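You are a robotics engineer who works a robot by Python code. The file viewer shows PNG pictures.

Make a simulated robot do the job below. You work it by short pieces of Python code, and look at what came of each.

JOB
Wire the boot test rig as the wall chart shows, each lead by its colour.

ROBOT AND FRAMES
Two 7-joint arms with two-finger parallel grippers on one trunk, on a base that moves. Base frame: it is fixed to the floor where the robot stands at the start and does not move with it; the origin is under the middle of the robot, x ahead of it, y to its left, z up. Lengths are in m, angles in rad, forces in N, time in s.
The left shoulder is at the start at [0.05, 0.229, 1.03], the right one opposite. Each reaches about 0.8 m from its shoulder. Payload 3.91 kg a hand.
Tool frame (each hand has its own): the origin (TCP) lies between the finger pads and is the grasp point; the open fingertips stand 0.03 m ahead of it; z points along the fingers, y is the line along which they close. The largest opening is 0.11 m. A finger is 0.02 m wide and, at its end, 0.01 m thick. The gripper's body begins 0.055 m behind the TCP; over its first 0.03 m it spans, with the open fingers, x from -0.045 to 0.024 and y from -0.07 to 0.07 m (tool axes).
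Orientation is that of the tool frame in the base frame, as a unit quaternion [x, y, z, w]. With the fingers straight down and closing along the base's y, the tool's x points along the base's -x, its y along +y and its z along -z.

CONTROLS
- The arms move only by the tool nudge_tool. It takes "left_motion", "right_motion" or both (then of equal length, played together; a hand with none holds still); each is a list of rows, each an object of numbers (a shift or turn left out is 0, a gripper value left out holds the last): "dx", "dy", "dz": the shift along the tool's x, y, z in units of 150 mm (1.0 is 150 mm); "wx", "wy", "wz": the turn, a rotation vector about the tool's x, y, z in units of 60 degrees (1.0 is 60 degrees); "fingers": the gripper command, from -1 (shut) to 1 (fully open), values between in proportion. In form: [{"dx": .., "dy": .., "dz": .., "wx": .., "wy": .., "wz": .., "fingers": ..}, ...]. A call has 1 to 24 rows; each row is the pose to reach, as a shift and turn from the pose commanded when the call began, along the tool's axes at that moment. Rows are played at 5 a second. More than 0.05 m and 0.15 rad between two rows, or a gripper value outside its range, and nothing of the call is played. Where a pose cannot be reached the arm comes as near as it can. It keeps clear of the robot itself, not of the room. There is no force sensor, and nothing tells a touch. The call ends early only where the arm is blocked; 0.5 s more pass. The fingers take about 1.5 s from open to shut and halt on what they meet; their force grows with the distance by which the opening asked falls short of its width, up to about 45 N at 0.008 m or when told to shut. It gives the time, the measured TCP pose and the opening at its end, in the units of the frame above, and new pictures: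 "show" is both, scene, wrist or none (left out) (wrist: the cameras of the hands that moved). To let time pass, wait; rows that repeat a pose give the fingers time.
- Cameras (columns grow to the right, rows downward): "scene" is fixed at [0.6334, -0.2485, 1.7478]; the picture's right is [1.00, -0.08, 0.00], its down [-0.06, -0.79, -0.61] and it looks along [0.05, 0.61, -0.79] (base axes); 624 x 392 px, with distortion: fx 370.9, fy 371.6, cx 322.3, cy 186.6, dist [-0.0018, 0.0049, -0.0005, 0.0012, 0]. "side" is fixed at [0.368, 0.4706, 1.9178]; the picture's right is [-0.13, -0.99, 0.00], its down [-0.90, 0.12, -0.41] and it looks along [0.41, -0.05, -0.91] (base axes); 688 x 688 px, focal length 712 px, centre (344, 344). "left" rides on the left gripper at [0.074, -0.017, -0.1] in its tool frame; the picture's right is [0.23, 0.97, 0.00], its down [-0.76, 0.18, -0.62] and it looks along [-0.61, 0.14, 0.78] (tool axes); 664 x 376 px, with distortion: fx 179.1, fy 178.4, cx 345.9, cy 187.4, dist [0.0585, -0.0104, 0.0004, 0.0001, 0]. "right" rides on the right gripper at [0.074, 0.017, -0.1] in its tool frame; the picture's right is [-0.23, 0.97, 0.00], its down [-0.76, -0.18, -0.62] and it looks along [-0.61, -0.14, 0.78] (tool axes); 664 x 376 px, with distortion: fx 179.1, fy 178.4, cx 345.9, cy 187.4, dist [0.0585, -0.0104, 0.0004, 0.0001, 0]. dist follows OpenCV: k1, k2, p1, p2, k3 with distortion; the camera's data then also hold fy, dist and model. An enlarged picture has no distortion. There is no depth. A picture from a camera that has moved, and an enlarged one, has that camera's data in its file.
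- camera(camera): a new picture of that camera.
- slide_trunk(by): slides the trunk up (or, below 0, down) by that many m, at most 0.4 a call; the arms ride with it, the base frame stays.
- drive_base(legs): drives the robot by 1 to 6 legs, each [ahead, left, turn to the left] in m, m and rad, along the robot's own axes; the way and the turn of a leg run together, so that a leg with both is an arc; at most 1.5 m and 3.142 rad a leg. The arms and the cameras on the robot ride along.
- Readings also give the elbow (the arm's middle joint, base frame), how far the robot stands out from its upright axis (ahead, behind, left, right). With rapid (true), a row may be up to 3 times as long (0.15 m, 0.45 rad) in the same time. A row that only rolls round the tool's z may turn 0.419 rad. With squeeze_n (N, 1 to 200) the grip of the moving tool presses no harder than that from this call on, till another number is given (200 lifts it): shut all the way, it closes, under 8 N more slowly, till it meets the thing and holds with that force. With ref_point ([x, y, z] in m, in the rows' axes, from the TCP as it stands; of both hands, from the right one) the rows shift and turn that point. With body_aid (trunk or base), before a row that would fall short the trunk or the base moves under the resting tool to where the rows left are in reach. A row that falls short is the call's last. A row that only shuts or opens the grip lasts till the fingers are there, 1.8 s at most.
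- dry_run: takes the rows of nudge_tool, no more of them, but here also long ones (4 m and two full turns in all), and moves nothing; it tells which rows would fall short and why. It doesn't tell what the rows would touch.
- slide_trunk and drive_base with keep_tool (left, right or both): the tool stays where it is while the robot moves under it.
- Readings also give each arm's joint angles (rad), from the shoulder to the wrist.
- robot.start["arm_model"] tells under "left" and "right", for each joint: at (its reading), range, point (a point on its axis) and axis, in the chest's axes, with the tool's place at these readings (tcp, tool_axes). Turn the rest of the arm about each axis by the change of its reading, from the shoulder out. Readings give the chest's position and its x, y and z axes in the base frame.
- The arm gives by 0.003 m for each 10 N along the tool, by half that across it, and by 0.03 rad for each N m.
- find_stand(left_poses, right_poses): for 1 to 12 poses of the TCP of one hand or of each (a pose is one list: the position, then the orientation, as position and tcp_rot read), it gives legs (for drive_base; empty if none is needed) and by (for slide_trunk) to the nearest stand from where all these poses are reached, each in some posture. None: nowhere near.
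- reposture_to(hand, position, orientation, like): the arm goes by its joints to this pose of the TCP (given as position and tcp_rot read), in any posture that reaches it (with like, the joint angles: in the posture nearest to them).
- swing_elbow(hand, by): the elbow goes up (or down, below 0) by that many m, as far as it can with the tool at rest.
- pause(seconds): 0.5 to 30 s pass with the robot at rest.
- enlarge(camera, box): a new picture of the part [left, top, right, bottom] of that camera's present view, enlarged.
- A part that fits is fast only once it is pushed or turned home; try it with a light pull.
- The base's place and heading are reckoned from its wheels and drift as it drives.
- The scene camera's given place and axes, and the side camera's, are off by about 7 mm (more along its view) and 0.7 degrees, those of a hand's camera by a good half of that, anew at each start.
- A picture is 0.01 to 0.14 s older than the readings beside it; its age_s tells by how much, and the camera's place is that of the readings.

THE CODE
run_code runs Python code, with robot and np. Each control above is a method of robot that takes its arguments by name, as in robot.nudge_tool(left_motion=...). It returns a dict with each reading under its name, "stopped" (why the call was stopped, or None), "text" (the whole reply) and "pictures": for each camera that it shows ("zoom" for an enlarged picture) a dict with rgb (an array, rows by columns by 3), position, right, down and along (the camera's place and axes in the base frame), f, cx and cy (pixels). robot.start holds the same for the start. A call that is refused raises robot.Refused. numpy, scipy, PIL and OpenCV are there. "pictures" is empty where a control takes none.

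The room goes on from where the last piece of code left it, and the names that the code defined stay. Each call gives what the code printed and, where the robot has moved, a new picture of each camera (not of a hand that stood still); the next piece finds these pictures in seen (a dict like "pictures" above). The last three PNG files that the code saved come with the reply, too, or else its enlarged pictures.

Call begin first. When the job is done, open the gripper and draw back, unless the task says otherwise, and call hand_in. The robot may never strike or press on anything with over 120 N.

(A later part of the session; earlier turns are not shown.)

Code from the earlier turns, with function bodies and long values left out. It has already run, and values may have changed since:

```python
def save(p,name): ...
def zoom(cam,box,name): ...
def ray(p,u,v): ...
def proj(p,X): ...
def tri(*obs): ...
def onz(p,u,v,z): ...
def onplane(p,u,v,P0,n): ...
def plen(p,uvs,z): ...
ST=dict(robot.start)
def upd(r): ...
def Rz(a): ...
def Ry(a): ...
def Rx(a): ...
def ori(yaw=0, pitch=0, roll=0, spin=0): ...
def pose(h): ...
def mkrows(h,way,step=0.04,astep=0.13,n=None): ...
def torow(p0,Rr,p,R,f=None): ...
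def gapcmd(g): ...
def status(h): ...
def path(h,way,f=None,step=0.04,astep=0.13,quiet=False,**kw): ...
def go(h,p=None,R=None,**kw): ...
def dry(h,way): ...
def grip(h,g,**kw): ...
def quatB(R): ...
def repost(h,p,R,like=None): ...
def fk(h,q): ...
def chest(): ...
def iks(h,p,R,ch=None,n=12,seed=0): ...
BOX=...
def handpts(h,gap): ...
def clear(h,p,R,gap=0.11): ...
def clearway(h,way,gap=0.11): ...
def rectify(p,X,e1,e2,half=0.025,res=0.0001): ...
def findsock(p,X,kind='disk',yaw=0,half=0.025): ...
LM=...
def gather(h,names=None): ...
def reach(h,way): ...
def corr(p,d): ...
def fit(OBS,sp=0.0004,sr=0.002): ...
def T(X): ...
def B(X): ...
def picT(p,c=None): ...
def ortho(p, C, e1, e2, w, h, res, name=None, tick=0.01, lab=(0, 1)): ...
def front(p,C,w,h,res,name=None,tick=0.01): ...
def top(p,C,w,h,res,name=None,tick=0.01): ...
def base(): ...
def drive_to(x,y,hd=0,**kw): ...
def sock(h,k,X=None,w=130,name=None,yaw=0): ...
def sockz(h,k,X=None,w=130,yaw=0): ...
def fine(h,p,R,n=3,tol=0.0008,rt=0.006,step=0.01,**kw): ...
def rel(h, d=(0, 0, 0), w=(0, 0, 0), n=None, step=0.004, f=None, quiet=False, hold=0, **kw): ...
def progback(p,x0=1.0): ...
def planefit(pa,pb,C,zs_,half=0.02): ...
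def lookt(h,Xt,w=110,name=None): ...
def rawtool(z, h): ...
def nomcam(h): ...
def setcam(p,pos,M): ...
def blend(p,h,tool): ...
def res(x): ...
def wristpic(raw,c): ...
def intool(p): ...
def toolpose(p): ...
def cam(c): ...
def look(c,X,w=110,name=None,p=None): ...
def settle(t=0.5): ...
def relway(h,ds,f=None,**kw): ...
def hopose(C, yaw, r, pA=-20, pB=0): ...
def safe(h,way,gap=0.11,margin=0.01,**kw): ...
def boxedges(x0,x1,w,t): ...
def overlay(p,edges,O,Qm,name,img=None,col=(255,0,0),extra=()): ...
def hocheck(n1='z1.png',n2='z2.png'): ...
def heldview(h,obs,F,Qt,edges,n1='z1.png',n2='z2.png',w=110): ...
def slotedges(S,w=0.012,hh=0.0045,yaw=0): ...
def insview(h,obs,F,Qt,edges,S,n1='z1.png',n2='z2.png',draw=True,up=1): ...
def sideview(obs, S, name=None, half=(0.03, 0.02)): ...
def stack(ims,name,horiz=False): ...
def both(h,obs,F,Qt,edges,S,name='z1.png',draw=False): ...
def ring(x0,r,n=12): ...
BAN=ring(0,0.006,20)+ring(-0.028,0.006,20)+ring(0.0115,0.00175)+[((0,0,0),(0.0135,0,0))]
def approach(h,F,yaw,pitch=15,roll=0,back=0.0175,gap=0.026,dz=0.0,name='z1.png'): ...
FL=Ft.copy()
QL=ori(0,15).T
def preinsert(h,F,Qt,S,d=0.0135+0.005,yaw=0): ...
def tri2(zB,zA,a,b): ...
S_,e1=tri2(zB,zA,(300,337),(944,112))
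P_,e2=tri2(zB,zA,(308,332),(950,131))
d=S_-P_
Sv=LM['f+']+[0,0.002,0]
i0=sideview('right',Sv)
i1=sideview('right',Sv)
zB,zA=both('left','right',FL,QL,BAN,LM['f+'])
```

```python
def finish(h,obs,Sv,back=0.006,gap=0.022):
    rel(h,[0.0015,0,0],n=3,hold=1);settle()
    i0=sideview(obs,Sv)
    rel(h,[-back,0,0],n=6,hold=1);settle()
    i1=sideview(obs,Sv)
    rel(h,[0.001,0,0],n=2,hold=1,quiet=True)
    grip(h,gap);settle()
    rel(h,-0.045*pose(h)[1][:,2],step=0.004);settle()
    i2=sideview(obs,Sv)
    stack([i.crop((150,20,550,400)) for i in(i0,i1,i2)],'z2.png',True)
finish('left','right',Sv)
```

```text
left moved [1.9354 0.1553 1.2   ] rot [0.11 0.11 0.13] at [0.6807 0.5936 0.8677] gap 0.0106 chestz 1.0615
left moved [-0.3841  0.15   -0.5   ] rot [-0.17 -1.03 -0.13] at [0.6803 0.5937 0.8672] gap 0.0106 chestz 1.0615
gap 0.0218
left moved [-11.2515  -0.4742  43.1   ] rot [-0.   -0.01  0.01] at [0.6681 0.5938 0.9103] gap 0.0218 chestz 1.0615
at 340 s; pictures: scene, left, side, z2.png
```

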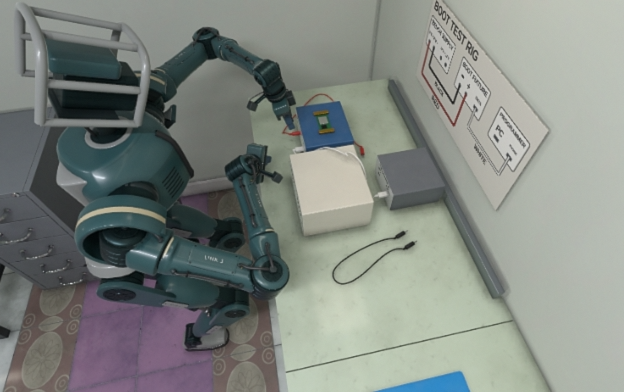

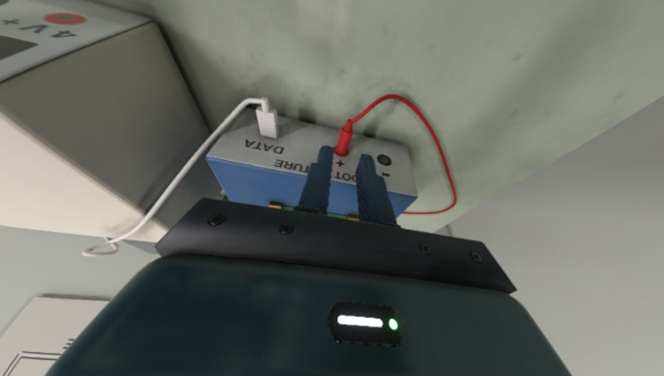

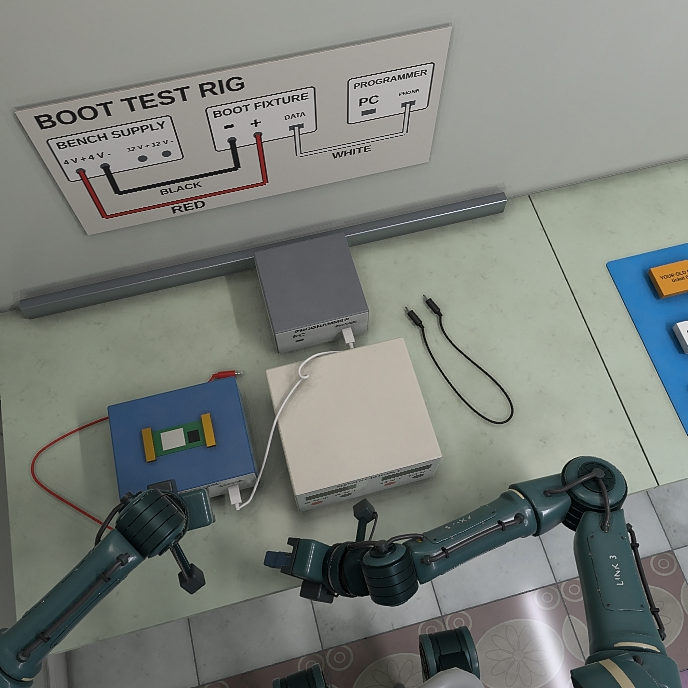

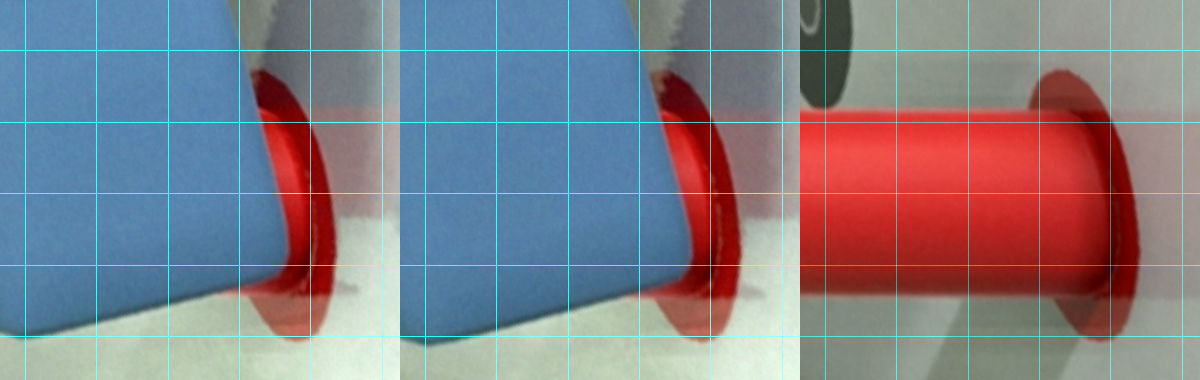

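```python
safe('left',[([0.65,0.60,1.02],ori(0,15))],0.022)
safe('right',[([0.55,0.33,0.98],ori(153,0,-30)),([0.56,0.15,1.05],ori(90,10)),([0.60,0.10,1.06],ori(10,10))],0.0)
drive_to(0.335,0.33)
safe('left',[([0.88,0.55,1.02],ori(-60,15)),([0.92,0.51,0.95],ori(-90,15))],0.08,f=gapcmd(0.08));settle()
zr=look('left',[0.895,0.5,0.806],130,'z2.png');top(zr,[0.895,0.5,0.806],0.11,0.09,0.00014,'z1.png',0.005)
```

```text
left p [0.6482 0.5984 1.0204] z [ 0.26   0.002 -0.966] x [-0.965  0.009 -0.26 ] gap 0.0218 q [1.775, 0.988, -1.321, 2.005, 1.625, -1.77, 1.014] elb [0.449 0.84  1.102] chestz 1.0582
right p [0.6007 0.0979 1.0598] z [ 0.171  0.028 -0.985] x [-0.97  -0.17  -0.173] gap 0.0003 q [1.876, 1.079, -1.279, 2.019, 1.834, -1.885, 0.824] elb [ 0.418 -0.13   1.118] chestz 1.0614
[ 0.3297  0.3325 -0.0064] [0.46, 0.295, 0.543, 0.56]
left p [0.9206 0.5116 0.9498] z [-0.001 -0.26  -0.966] x [ 0.002  0.966 -0.26 ] gap 0.0793 q [1.583, 0.527, -1.318, 1.093, 1.684, -1.663, -0.977] elb [0.664 0.697 1.066] chestz 1.0568
at 354 s; pictures: scene, right, left, side, z2.png, z1.png
```

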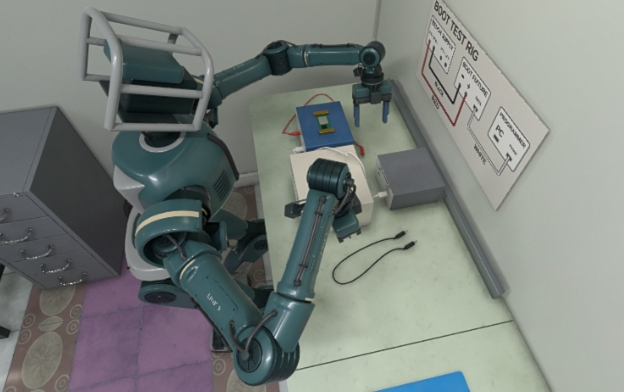

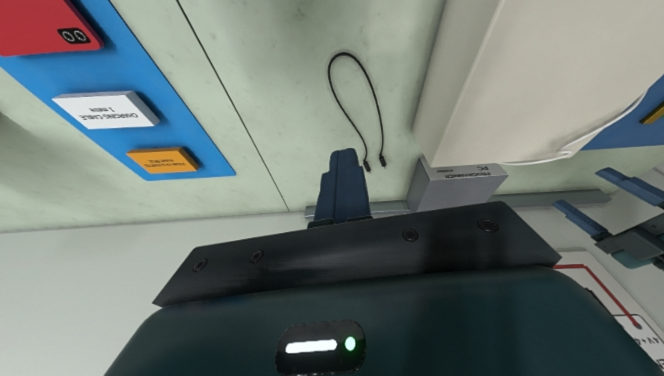

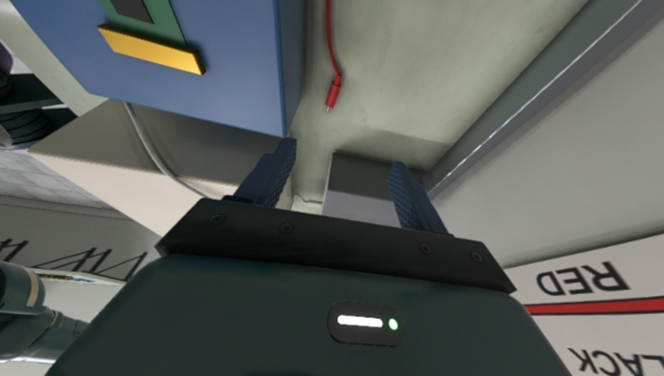

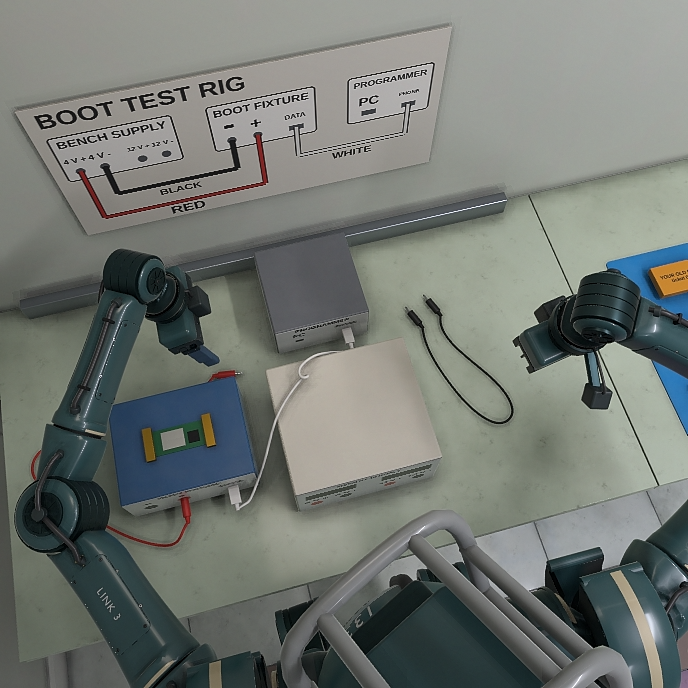

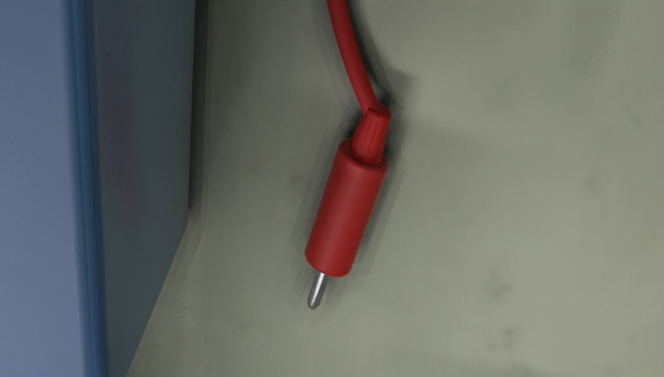

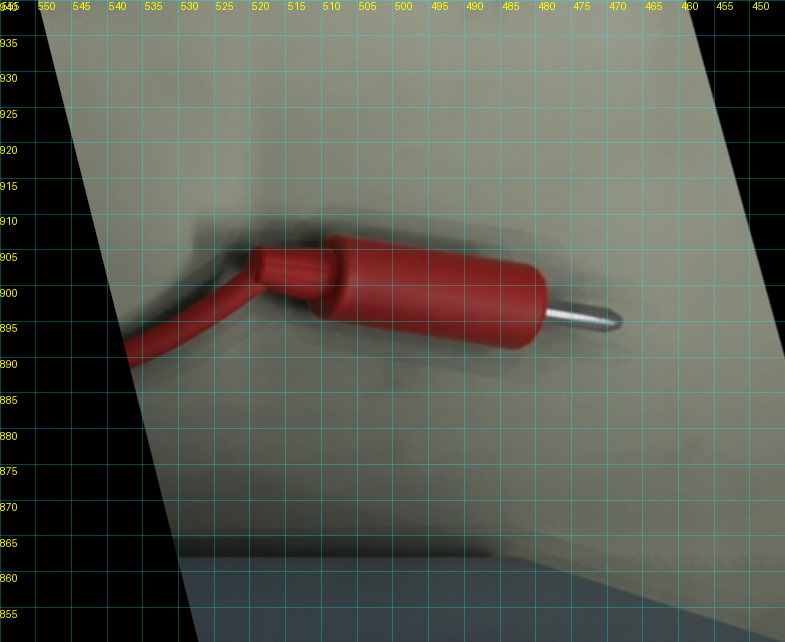

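```python
R=ori(-92,8);G=np.array([0.9415,0.496,0.8045]);tgt=G-0.029*R[:,2]
print(clear('left',tgt,R,0.11))
safe('left',[(tgt+[0.002,0,0.06],R)],0.11,0.004,f=1);settle()
fine('left',tgt+[0,0,0.03],R,n=1)
go('left',tgt,R,step=0.005);settle()
save(cam('left'),'z2.png')
p0,Rr=pose('left');N=12
rows=[torow(p0,Rr,p0+np.array([0.014,0,0])*i/N,Rr,gapcmd(0.11-0.08*i/N)) for i in range(1,N+1)]
upd(robot.nudge_tool(left_motion=rows+[rows[-1]]*2));settle();status('left')
rel('left',[-0.006,0,0],n=2);rel('left',[0,0.005,0.05],step=0.01,f=gapcmd(0.03));grip('left',0.07);settle()
zr=look('left',[0.945,0.5,0.806],120);top(zr,[0.945,0.5,0.806],0.09,0.08,0.00012,'z1.png',0.005)
```

```text
(np.float64(0.0015), 'fix')
left p [0.9422 0.4987 0.8927] z [-0.004 -0.134 -0.991] x [ 0.036  0.99  -0.134] gap 0.1101 q [1.538, 0.403, -1.4, 0.955, 1.573, -1.616, -1.052] elb [0.677 0.662 1.05 ] chestz 1.0567
left p [0.9421 0.5007 0.862 ] z [-0.005 -0.135 -0.991] x [ 0.036  0.99  -0.136] gap 0.1101 q [1.484, 0.41, -1.403, 0.958, 1.548, -1.566, -1.061] elb [0.677 0.665 1.039] chestz 1.0574
left p [0.9418 0.4997 0.8352] z [-0.006 -0.147 -0.989] x [ 0.026  0.989 -0.147] gap 0.1101 q [1.438, 0.408, -1.414, 0.953, 1.538, -1.513, -1.063] elb [0.677 0.666 1.023] chestz 1.0574
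left p [0.9551 0.4996 0.8344] z [-0.007 -0.145 -0.989] x [ 0.032  0.989 -0.145] gap 0.0298 q [1.447, 0.347, -1.408, 0.826, 1.538, -1.52, -1.133] elb [0.684 0.648 1.022] chestz 1.0574
left moved [-6.1268  0.18   -0.1   ] rot [0. 0. 0.] at [0.949  0.4998 0.8343] gap 0.0298 chestz 1.0574
left moved [ 0.8616  5.9387 49.9   ] rot [-0.08  0.09  0.08] at [0.9499 0.5057 0.8842] gap 0.0298 chestz 1.057
gap 0.0699
at 366 s; pictures: scene, left, side, z2.png, z1.png
```

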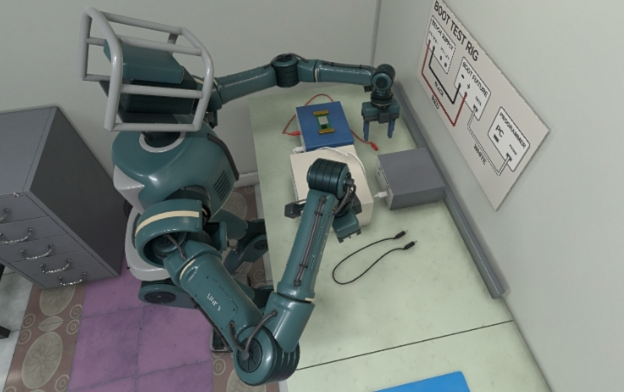

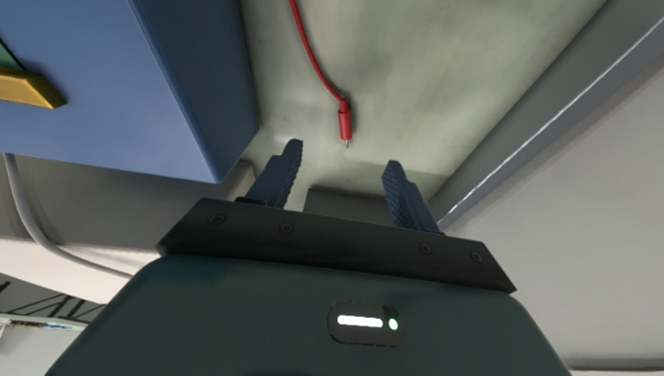

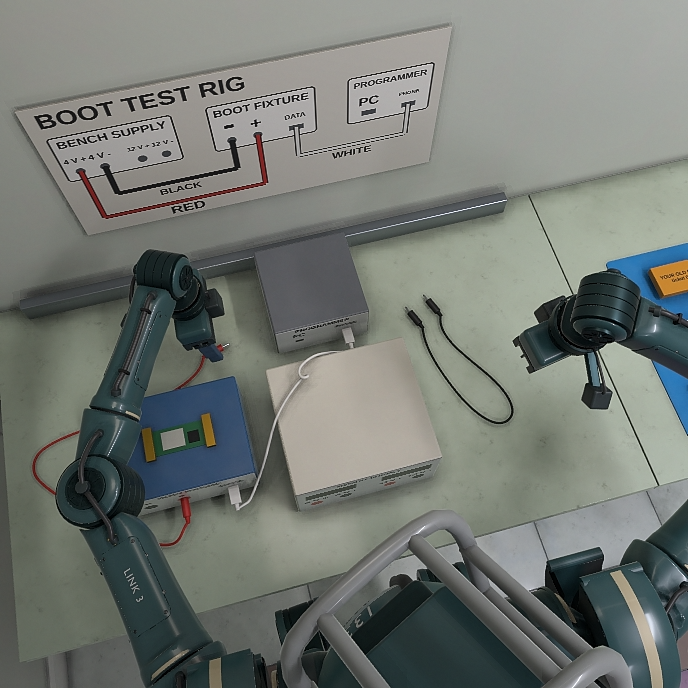

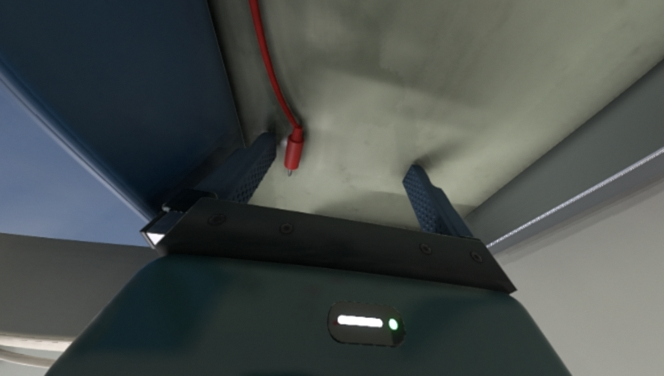

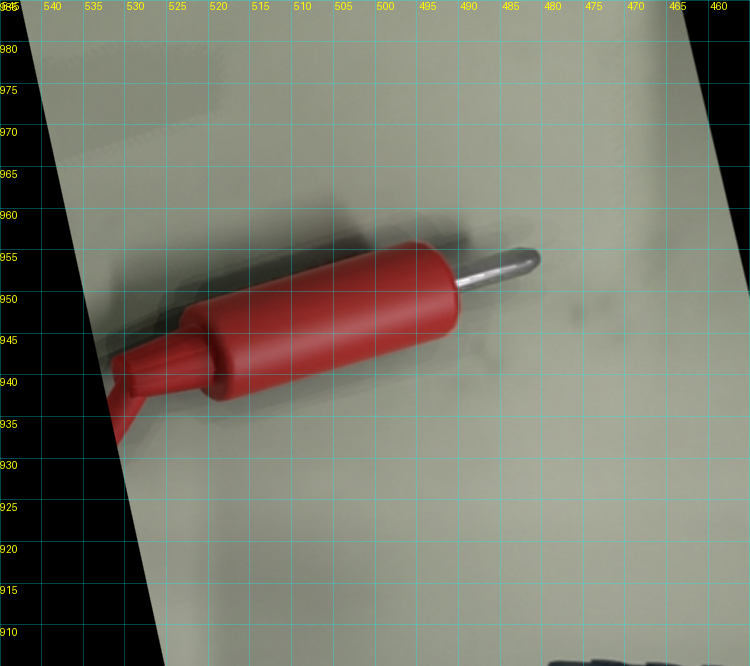

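```python
BOX['fix'][1]=0.862
Ft,Qt=approach('left',[0.9503,0.4932,0.806],-74.2,roll=-3,dz=0.0006);print(Ft,Qt)
```

```text
clear (np.float64(0.001), 'table')
left p [0.9434 0.5244 0.8677] z [ 0.027 -0.261 -0.965] x [-0.276  0.926 -0.258] gap 0.0261 q [1.457, 0.511, -1.347, 0.995, 1.618, -1.511, -0.813] elb [0.663 0.694 1.028] chestz 1.0571
left moved [  0.4123  -3.0773 -14.4   ] rot [0. 0. 0.] at [0.9454 0.519  0.8329] gap 0.0261 chestz 1.0597
err [ 0.0005  0.0015 -0.0001]
[-0.018  -0.0008  0.033 ] [[-0.9641 -0.0107 -0.2652]
 [ 0.0031  0.9986 -0.0513]
 [ 0.2654 -0.0502 -0.9629]]
at 371 s; pictures: scene, left, side, z1.png
```

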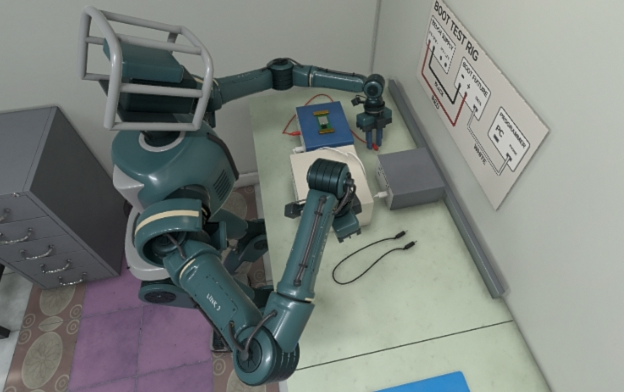

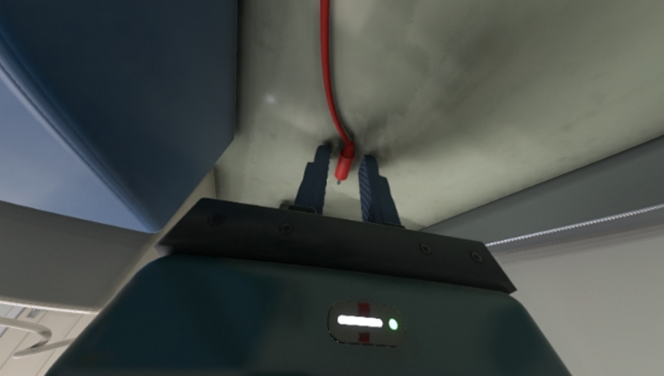

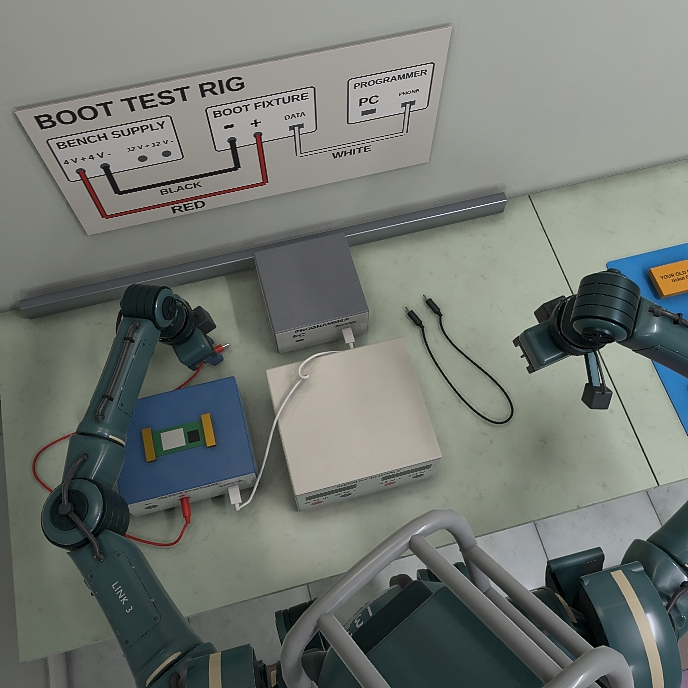

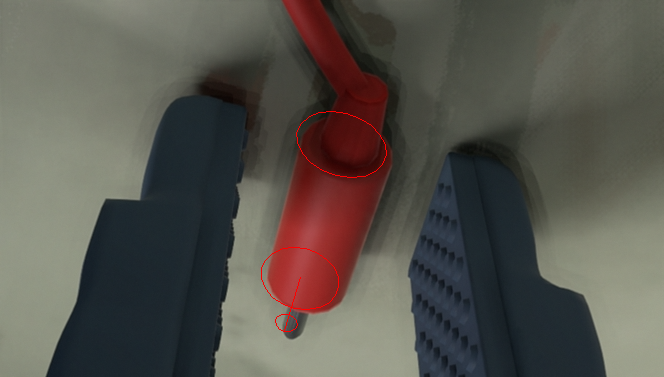

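```python
grip('left',0.0,squeeze_n=45);settle()
rel('left',[0.003,0,0.05],step=0.008);settle()
FL=Ft.copy();FL[1]=0;QL=ori(0,15).T
heldview('left',None,FL,QL,BAN,'z1.png');print(ST['left_finger_gap'])
safe('left',[([0.93,0.58,1.0],ori(-70,15)),([0.84,0.72,1.05],ori(-45,15)),([0.74,0.72,1.06],ori(-20,15))],0.012,step=0.025,astep=0.1);settle()
look('scene',[0.72,0.7,0.9],160,'z2.png')
drive_to(0.2,0.33)
```

```text
gap 0.011
left moved [ 2.5638 -1.2358 49.9   ] rot [0. 0. 0.] at [0.9479 0.518  0.8827] gap 0.011 chestz 1.0597
0.011
left p [0.7392 0.7211 1.0598] z [ 0.247 -0.085 -0.965] x [-0.905  0.335 -0.261] gap 0.011 q [1.758, 1.349, -1.169, 1.848, 1.728, -1.859, 0.194] elb [0.467 0.859 1.085] chestz 1.0597
[ 0.1987  0.3248 -0.0054] [0.437, 0.295, 0.59, 0.56]
at 382 s; pictures: scene, right, left, side, z1.png, z2.png
```

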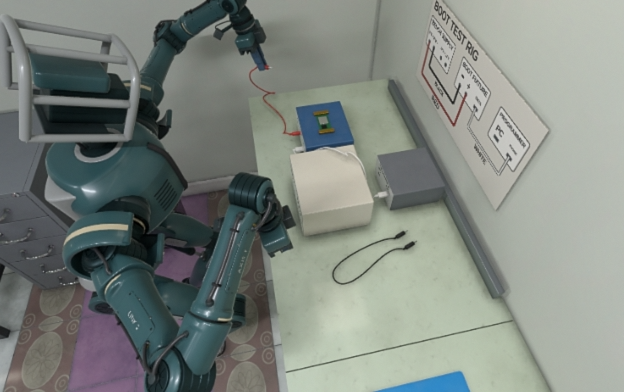

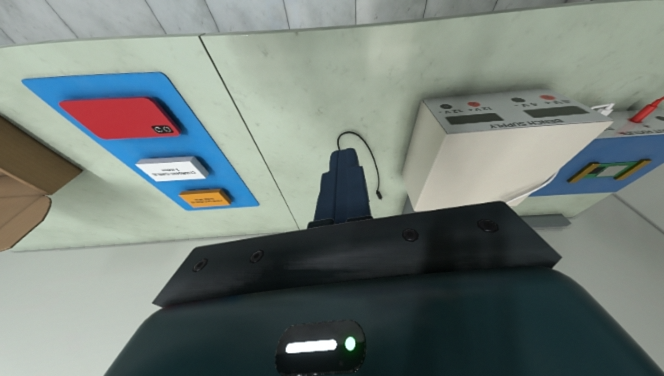

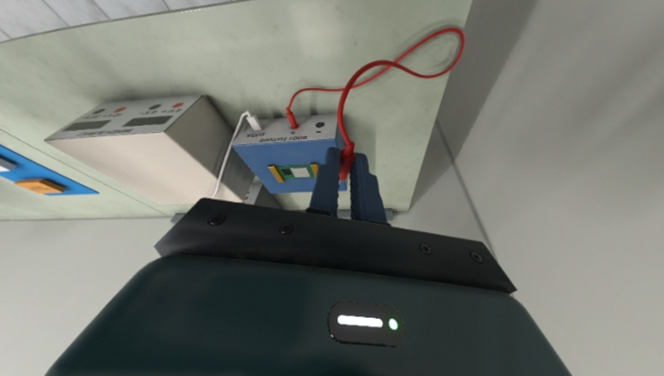

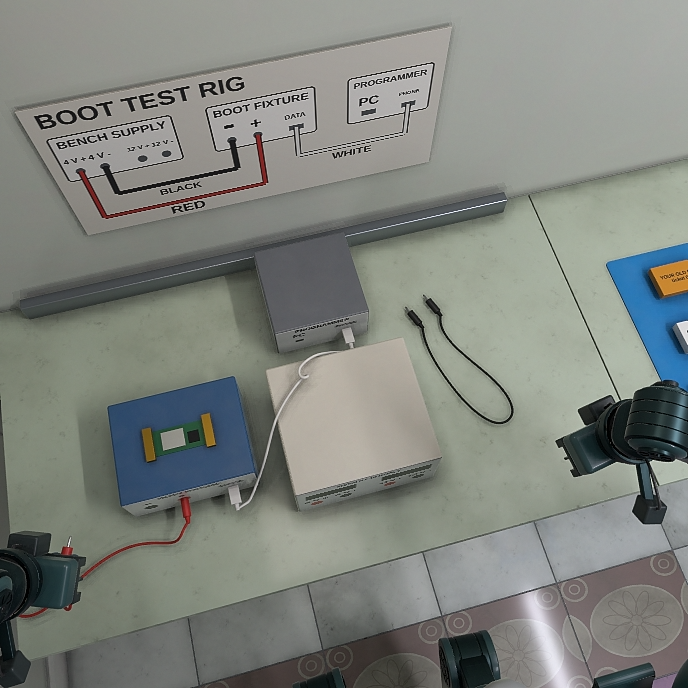

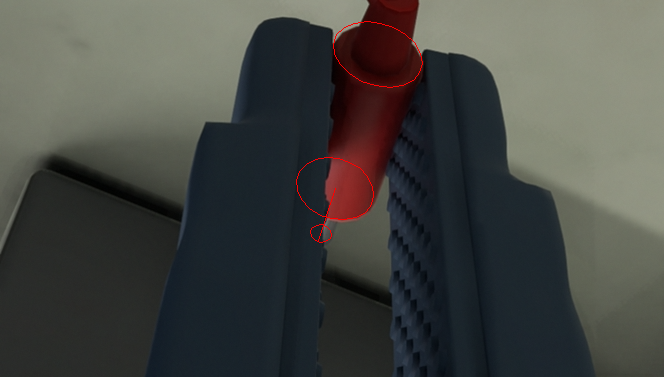

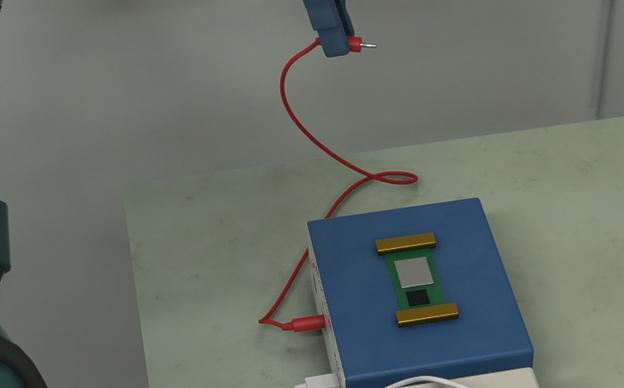

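```python
safe('right',[([0.54,0.08,1.0],ori(80,10)),([0.53,0.14,0.96],ori(160,0,-25)),([0.55,0.245,0.868],ori(163,0,-50))],0.0)
safe('left',[([0.58,0.56,1.02],ori(0,15)),([0.575,0.42,0.92],ori(0,15))],0.012,step=0.025);settle()
Ss=[]
for h,k in(('left','4+'),('left','4-'),('right','4+'),('right','4-')):
    z,s_=sock(h,k);print(h,k,None if s_ is None else onz(z,*s_[0],0.8401)-LM[k])
tgt,R=preinsert('left',FL,QL,LM['4+']+[-0.001,0.002,0],yaw=-0.1)
print(clear('left',tgt,R,0.012),clear('left',tgt+[0.02,0,0],R,0.012))
go('left',tgt,R,step=0.008);settle()
zB,zA=both('left','right',FL,QL,BAN,LM['4+'],draw=True)
```

```text
right p [0.5473 0.2447 0.8679] z [ 0.22   0.734 -0.643] x [ 0.958 -0.288 -0.002] gap 0.0003 q [1.108, 1.107, -1.344, 2.37, 1.346, -0.712, -1.637] elb [ 0.388 -0.171  0.993] chestz 1.058
left p [0.5743 0.4187 0.9202] z [ 0.257  0.006 -0.966] x [-0.966 -0.007 -0.257] gap 0.011 q [1.606, 0.611, -1.442, 2.204, 1.421, -1.684, 1.583] elb [0.516 0.716 1.074] chestz 1.0577
left 4+ None
left 4- [-0.0001  0.0016 -0.0001]
right 4+ [-0.001  -0.0016 -0.0001]
right 4- [-0.0009 -0.0011 -0.0001]
(np.float64(0.0194), 'sup') (np.float64(0.0095), 'sup')
left p [0.5999 0.4001 0.8674] z [ 0.256  0.003 -0.967] x [-0.967  0.003 -0.256] gap 0.011 q [1.503, 0.546, -1.529, 2.094, 1.265, -1.604, 1.539] elb [0.526 0.699 1.043] chestz 1.0577
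front [0.6255 0.4001 0.84  ] axis [ 1.     -0.0021 -0.0033] socket-front [19.8609 -1.0184  0.1957]
at 396 s; pictures: scene, right, left, side, z1.png
```

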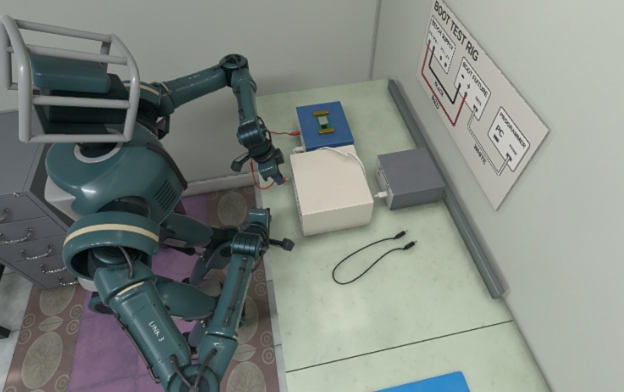

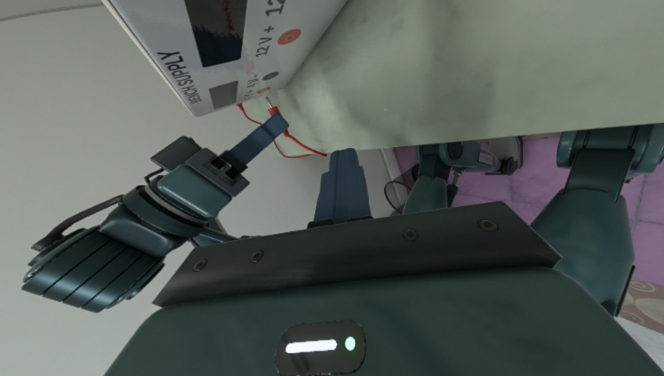

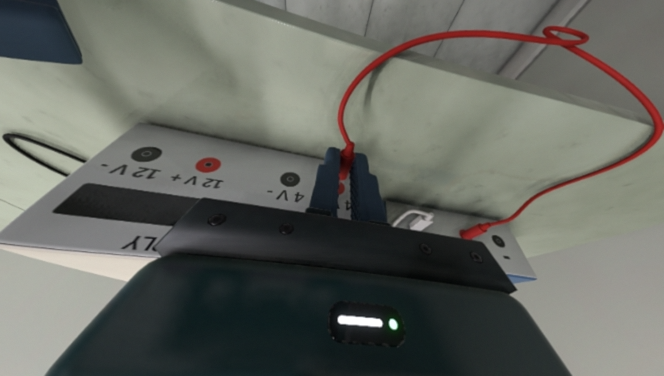

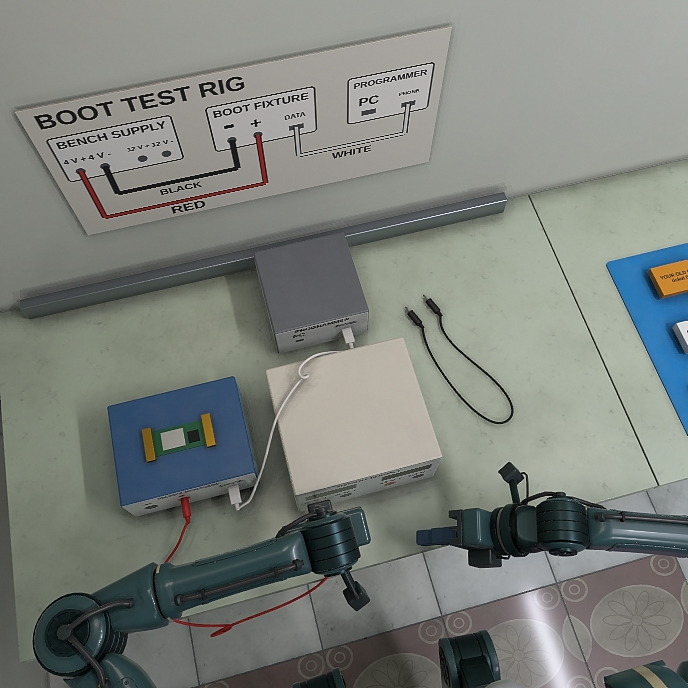

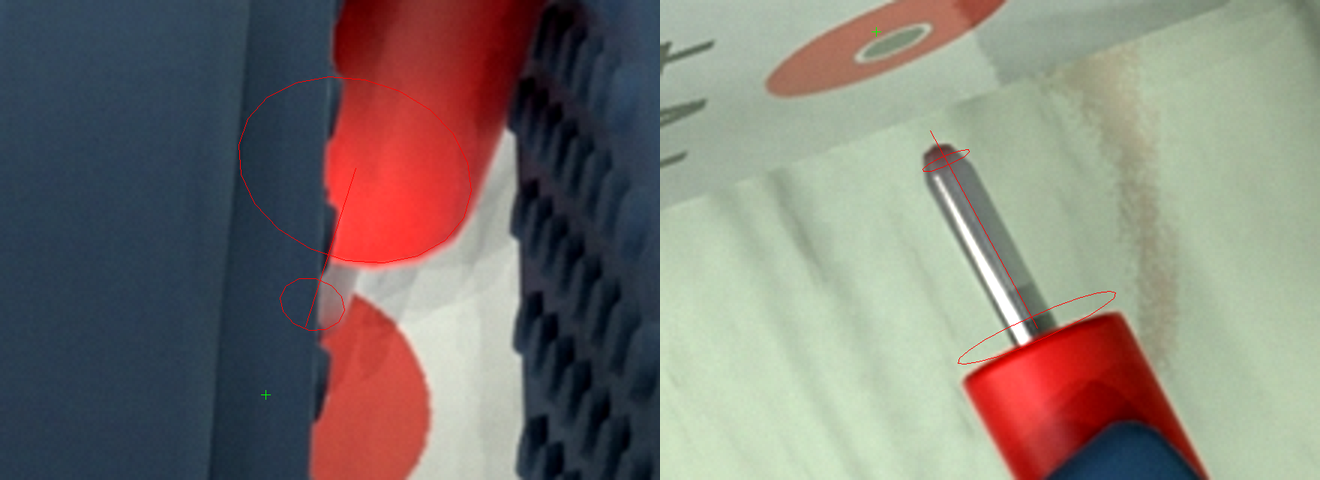

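```python
S_,e1=tri2(zB,zA,(270,392),(893,42));P_,e2=tri2(zB,zA,(309,333),(937,148));d=S_-P_;print(d*1000,e1,e2)
rel('left',[d[0]-0.002,d[1],d[2]],n=5,hold=1);settle()
zB,zA=both('left','right',FL,QL,BAN,LM['4+'])
```

```text
[ 6.5669 -0.9779 -0.5839] [0.0004 0.0004] [0.0004 0.0004]
left moved [ 4.1024 -1.0296 -0.7   ] rot [0.11 0.11 0.13] at [0.604  0.3992 0.8667] gap 0.011 chestz 1.0577
front [0.6301 0.3999 0.8397] axis [ 1.     -0.0017 -0.0039] socket-front [15.2885 -0.843   0.495 ]
at 398 s; pictures: scene, left, side, z1.png
```

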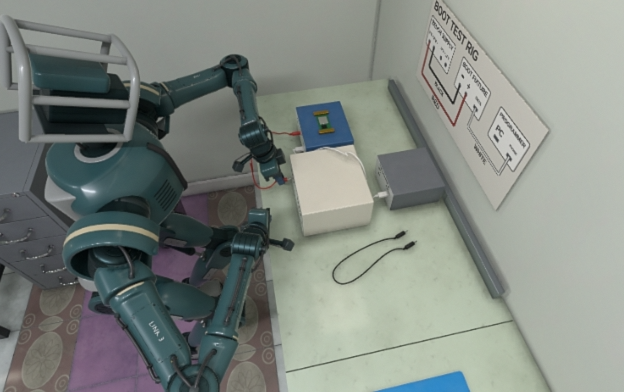

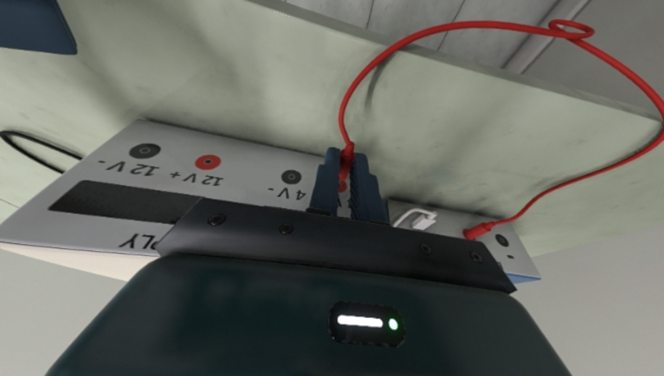

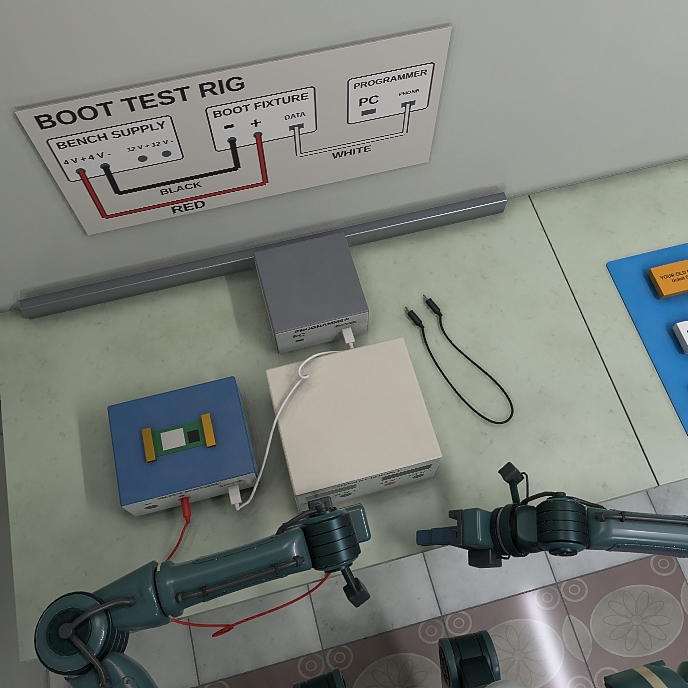

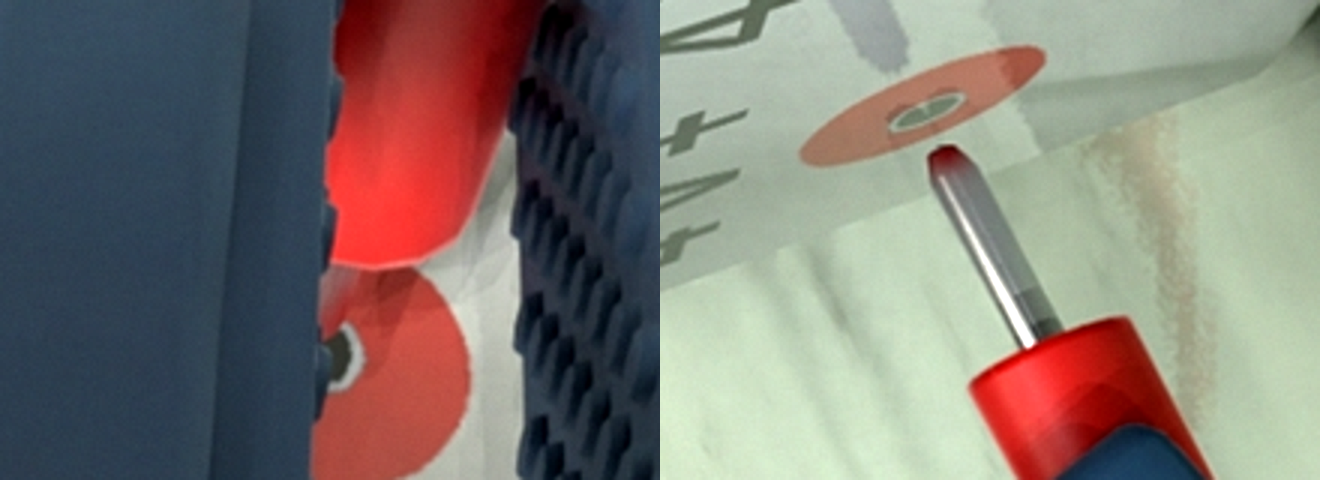

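```python
S_,e1=tri2(zB,zA,(311,356),(927,112));P_,e2=tri2(zB,zA,(309,333),(941,149));d=S_-P_;print(d*1000,e1,e2)
rel('left',[0.0008,d[1]*0.8,d[2]*0.8],n=2,hold=1)
rel('left',[0.0065,0,0],n=7,hold=1);settle()
zB,zA=both('left','right',FL,QL,BAN,LM['4+'])
```

```text
[ 2.4724  0.5491 -0.4958] [0.0006 0.0006] [0.0006 0.0006]
left moved [1.269  1.2489 0.2   ] rot [0. 0. 0.] at [0.6052 0.4003 0.8669] gap 0.011 chestz 1.0577
left moved [ 6.0124 -1.0727 -0.9   ] rot [-0.1   0.01 -0.13] at [0.6112 0.3993 0.866 ] gap 0.011 chestz 1.0577
front [0.6367 0.3999 0.8393] axis [ 1.     -0.0054 -0.0025] socket-front [ 8.7104 -0.8196  0.8736]
at 401 s; pictures: scene, left, side, z1.png
```

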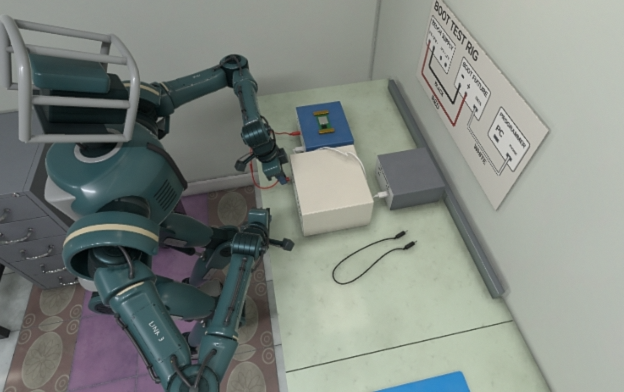

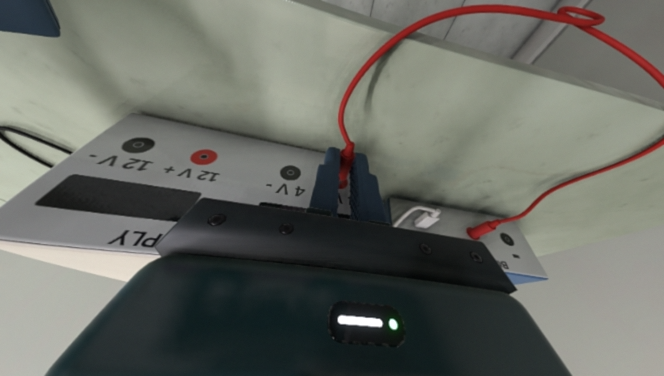

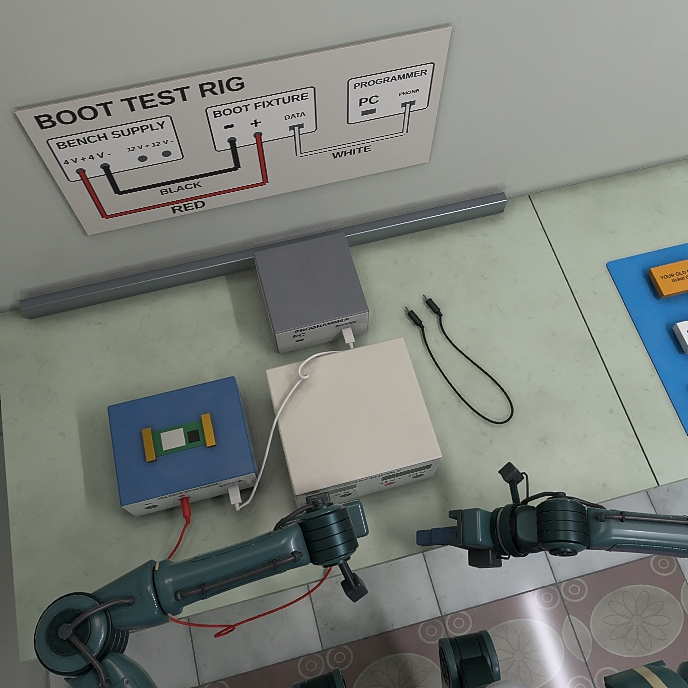

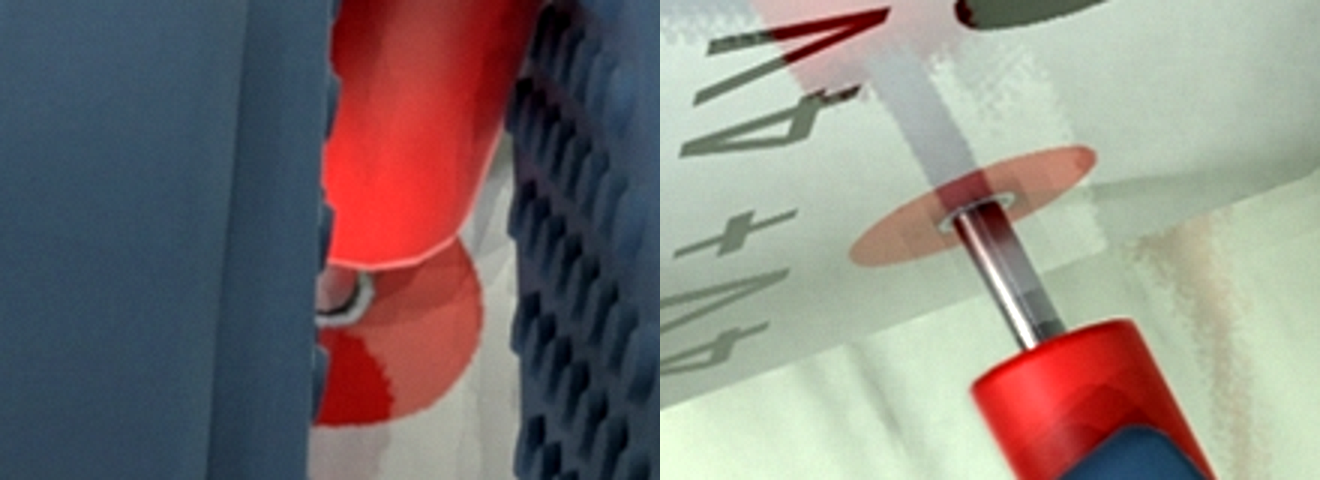

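```python
Sv=LM['4+'].copy()
rel('left',[0.009,0,0],n=9,hold=1);settle()
i0=sideview('right',Sv)
rel('left',[0.003,0,0],n=4,hold=1);settle()
i1=sideview('right',Sv)
stack([i.crop((100,20,642,400)) for i in(i0,i1)],'z2.png',True)
```

```text
left moved [5.5571 0.0947 0.6   ] rot [0.25 0.33 0.03] at [0.6167 0.3994 0.8666] gap 0.011 chestz 1.0603
left moved [2.2482 1.0226 0.5   ] rot [-0.2   0.14 -0.15] at [0.619  0.4004 0.8671] gap 0.011 chestz 1.0602
at 405 s; pictures: scene, left, side, z2.png
```

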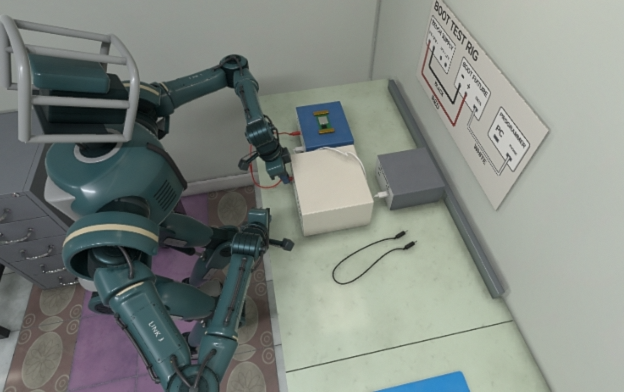

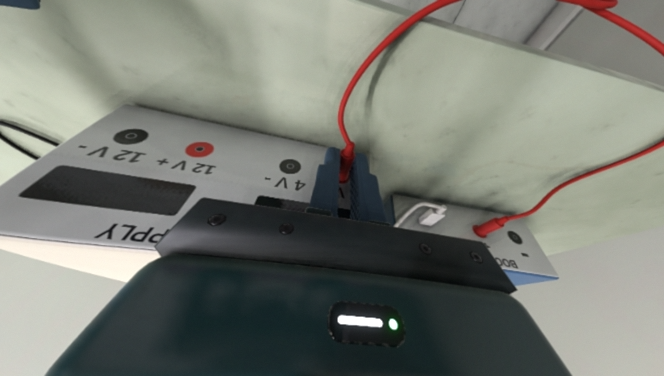

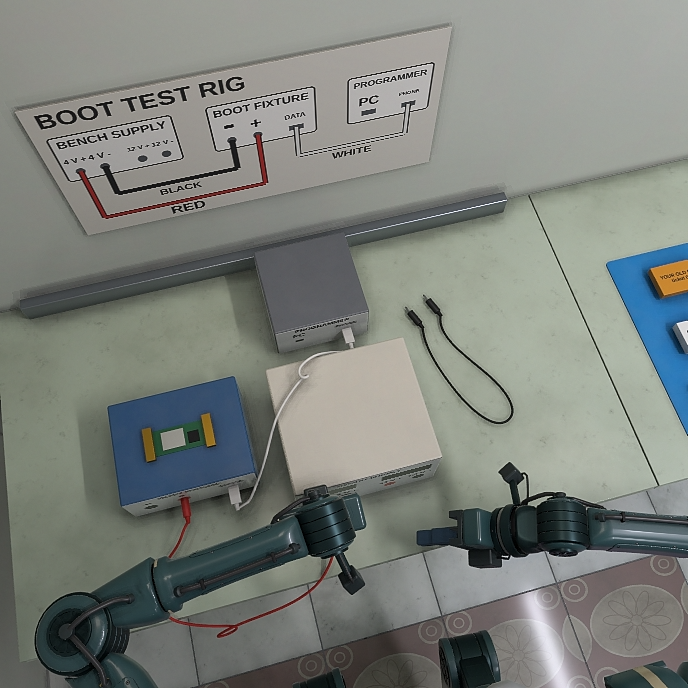

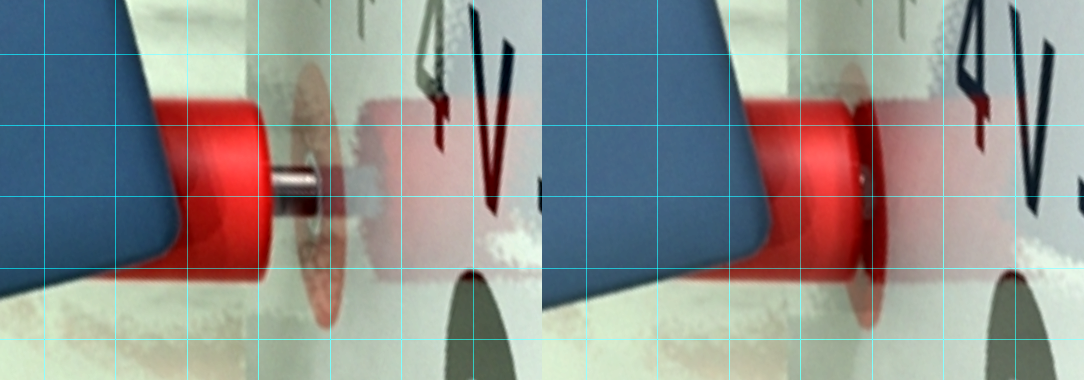

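```python
rel('left',[0.001,0,0],n=2,hold=1)
finish('left','right',Sv,back=0.0062)
```

```text
left moved [1.5514 0.3054 0.    ] rot [0.01 0.11 0.  ] at [0.6205 0.4007 0.8671] gap 0.011 chestz 1.0602
left moved [ 0.0865 -0.1119  0.1   ] rot [0.12 0.12 0.01] at [0.6206 0.4006 0.8672] gap 0.011 chestz 1.0602
left moved [-0.2111 -0.0738 -0.4   ] rot [ 0.03 -0.59  0.36] at [0.6204 0.4005 0.8668] gap 0.011 chestz 1.0589
gap 0.0217
left moved [-12.5663  -0.5074  43.7   ] rot [-0.01 -0.11 -0.  ] at [0.608  0.4    0.9105] gap 0.0217 chestz 1.0562
at 415 s; pictures: scene, left, side, z2.png
```

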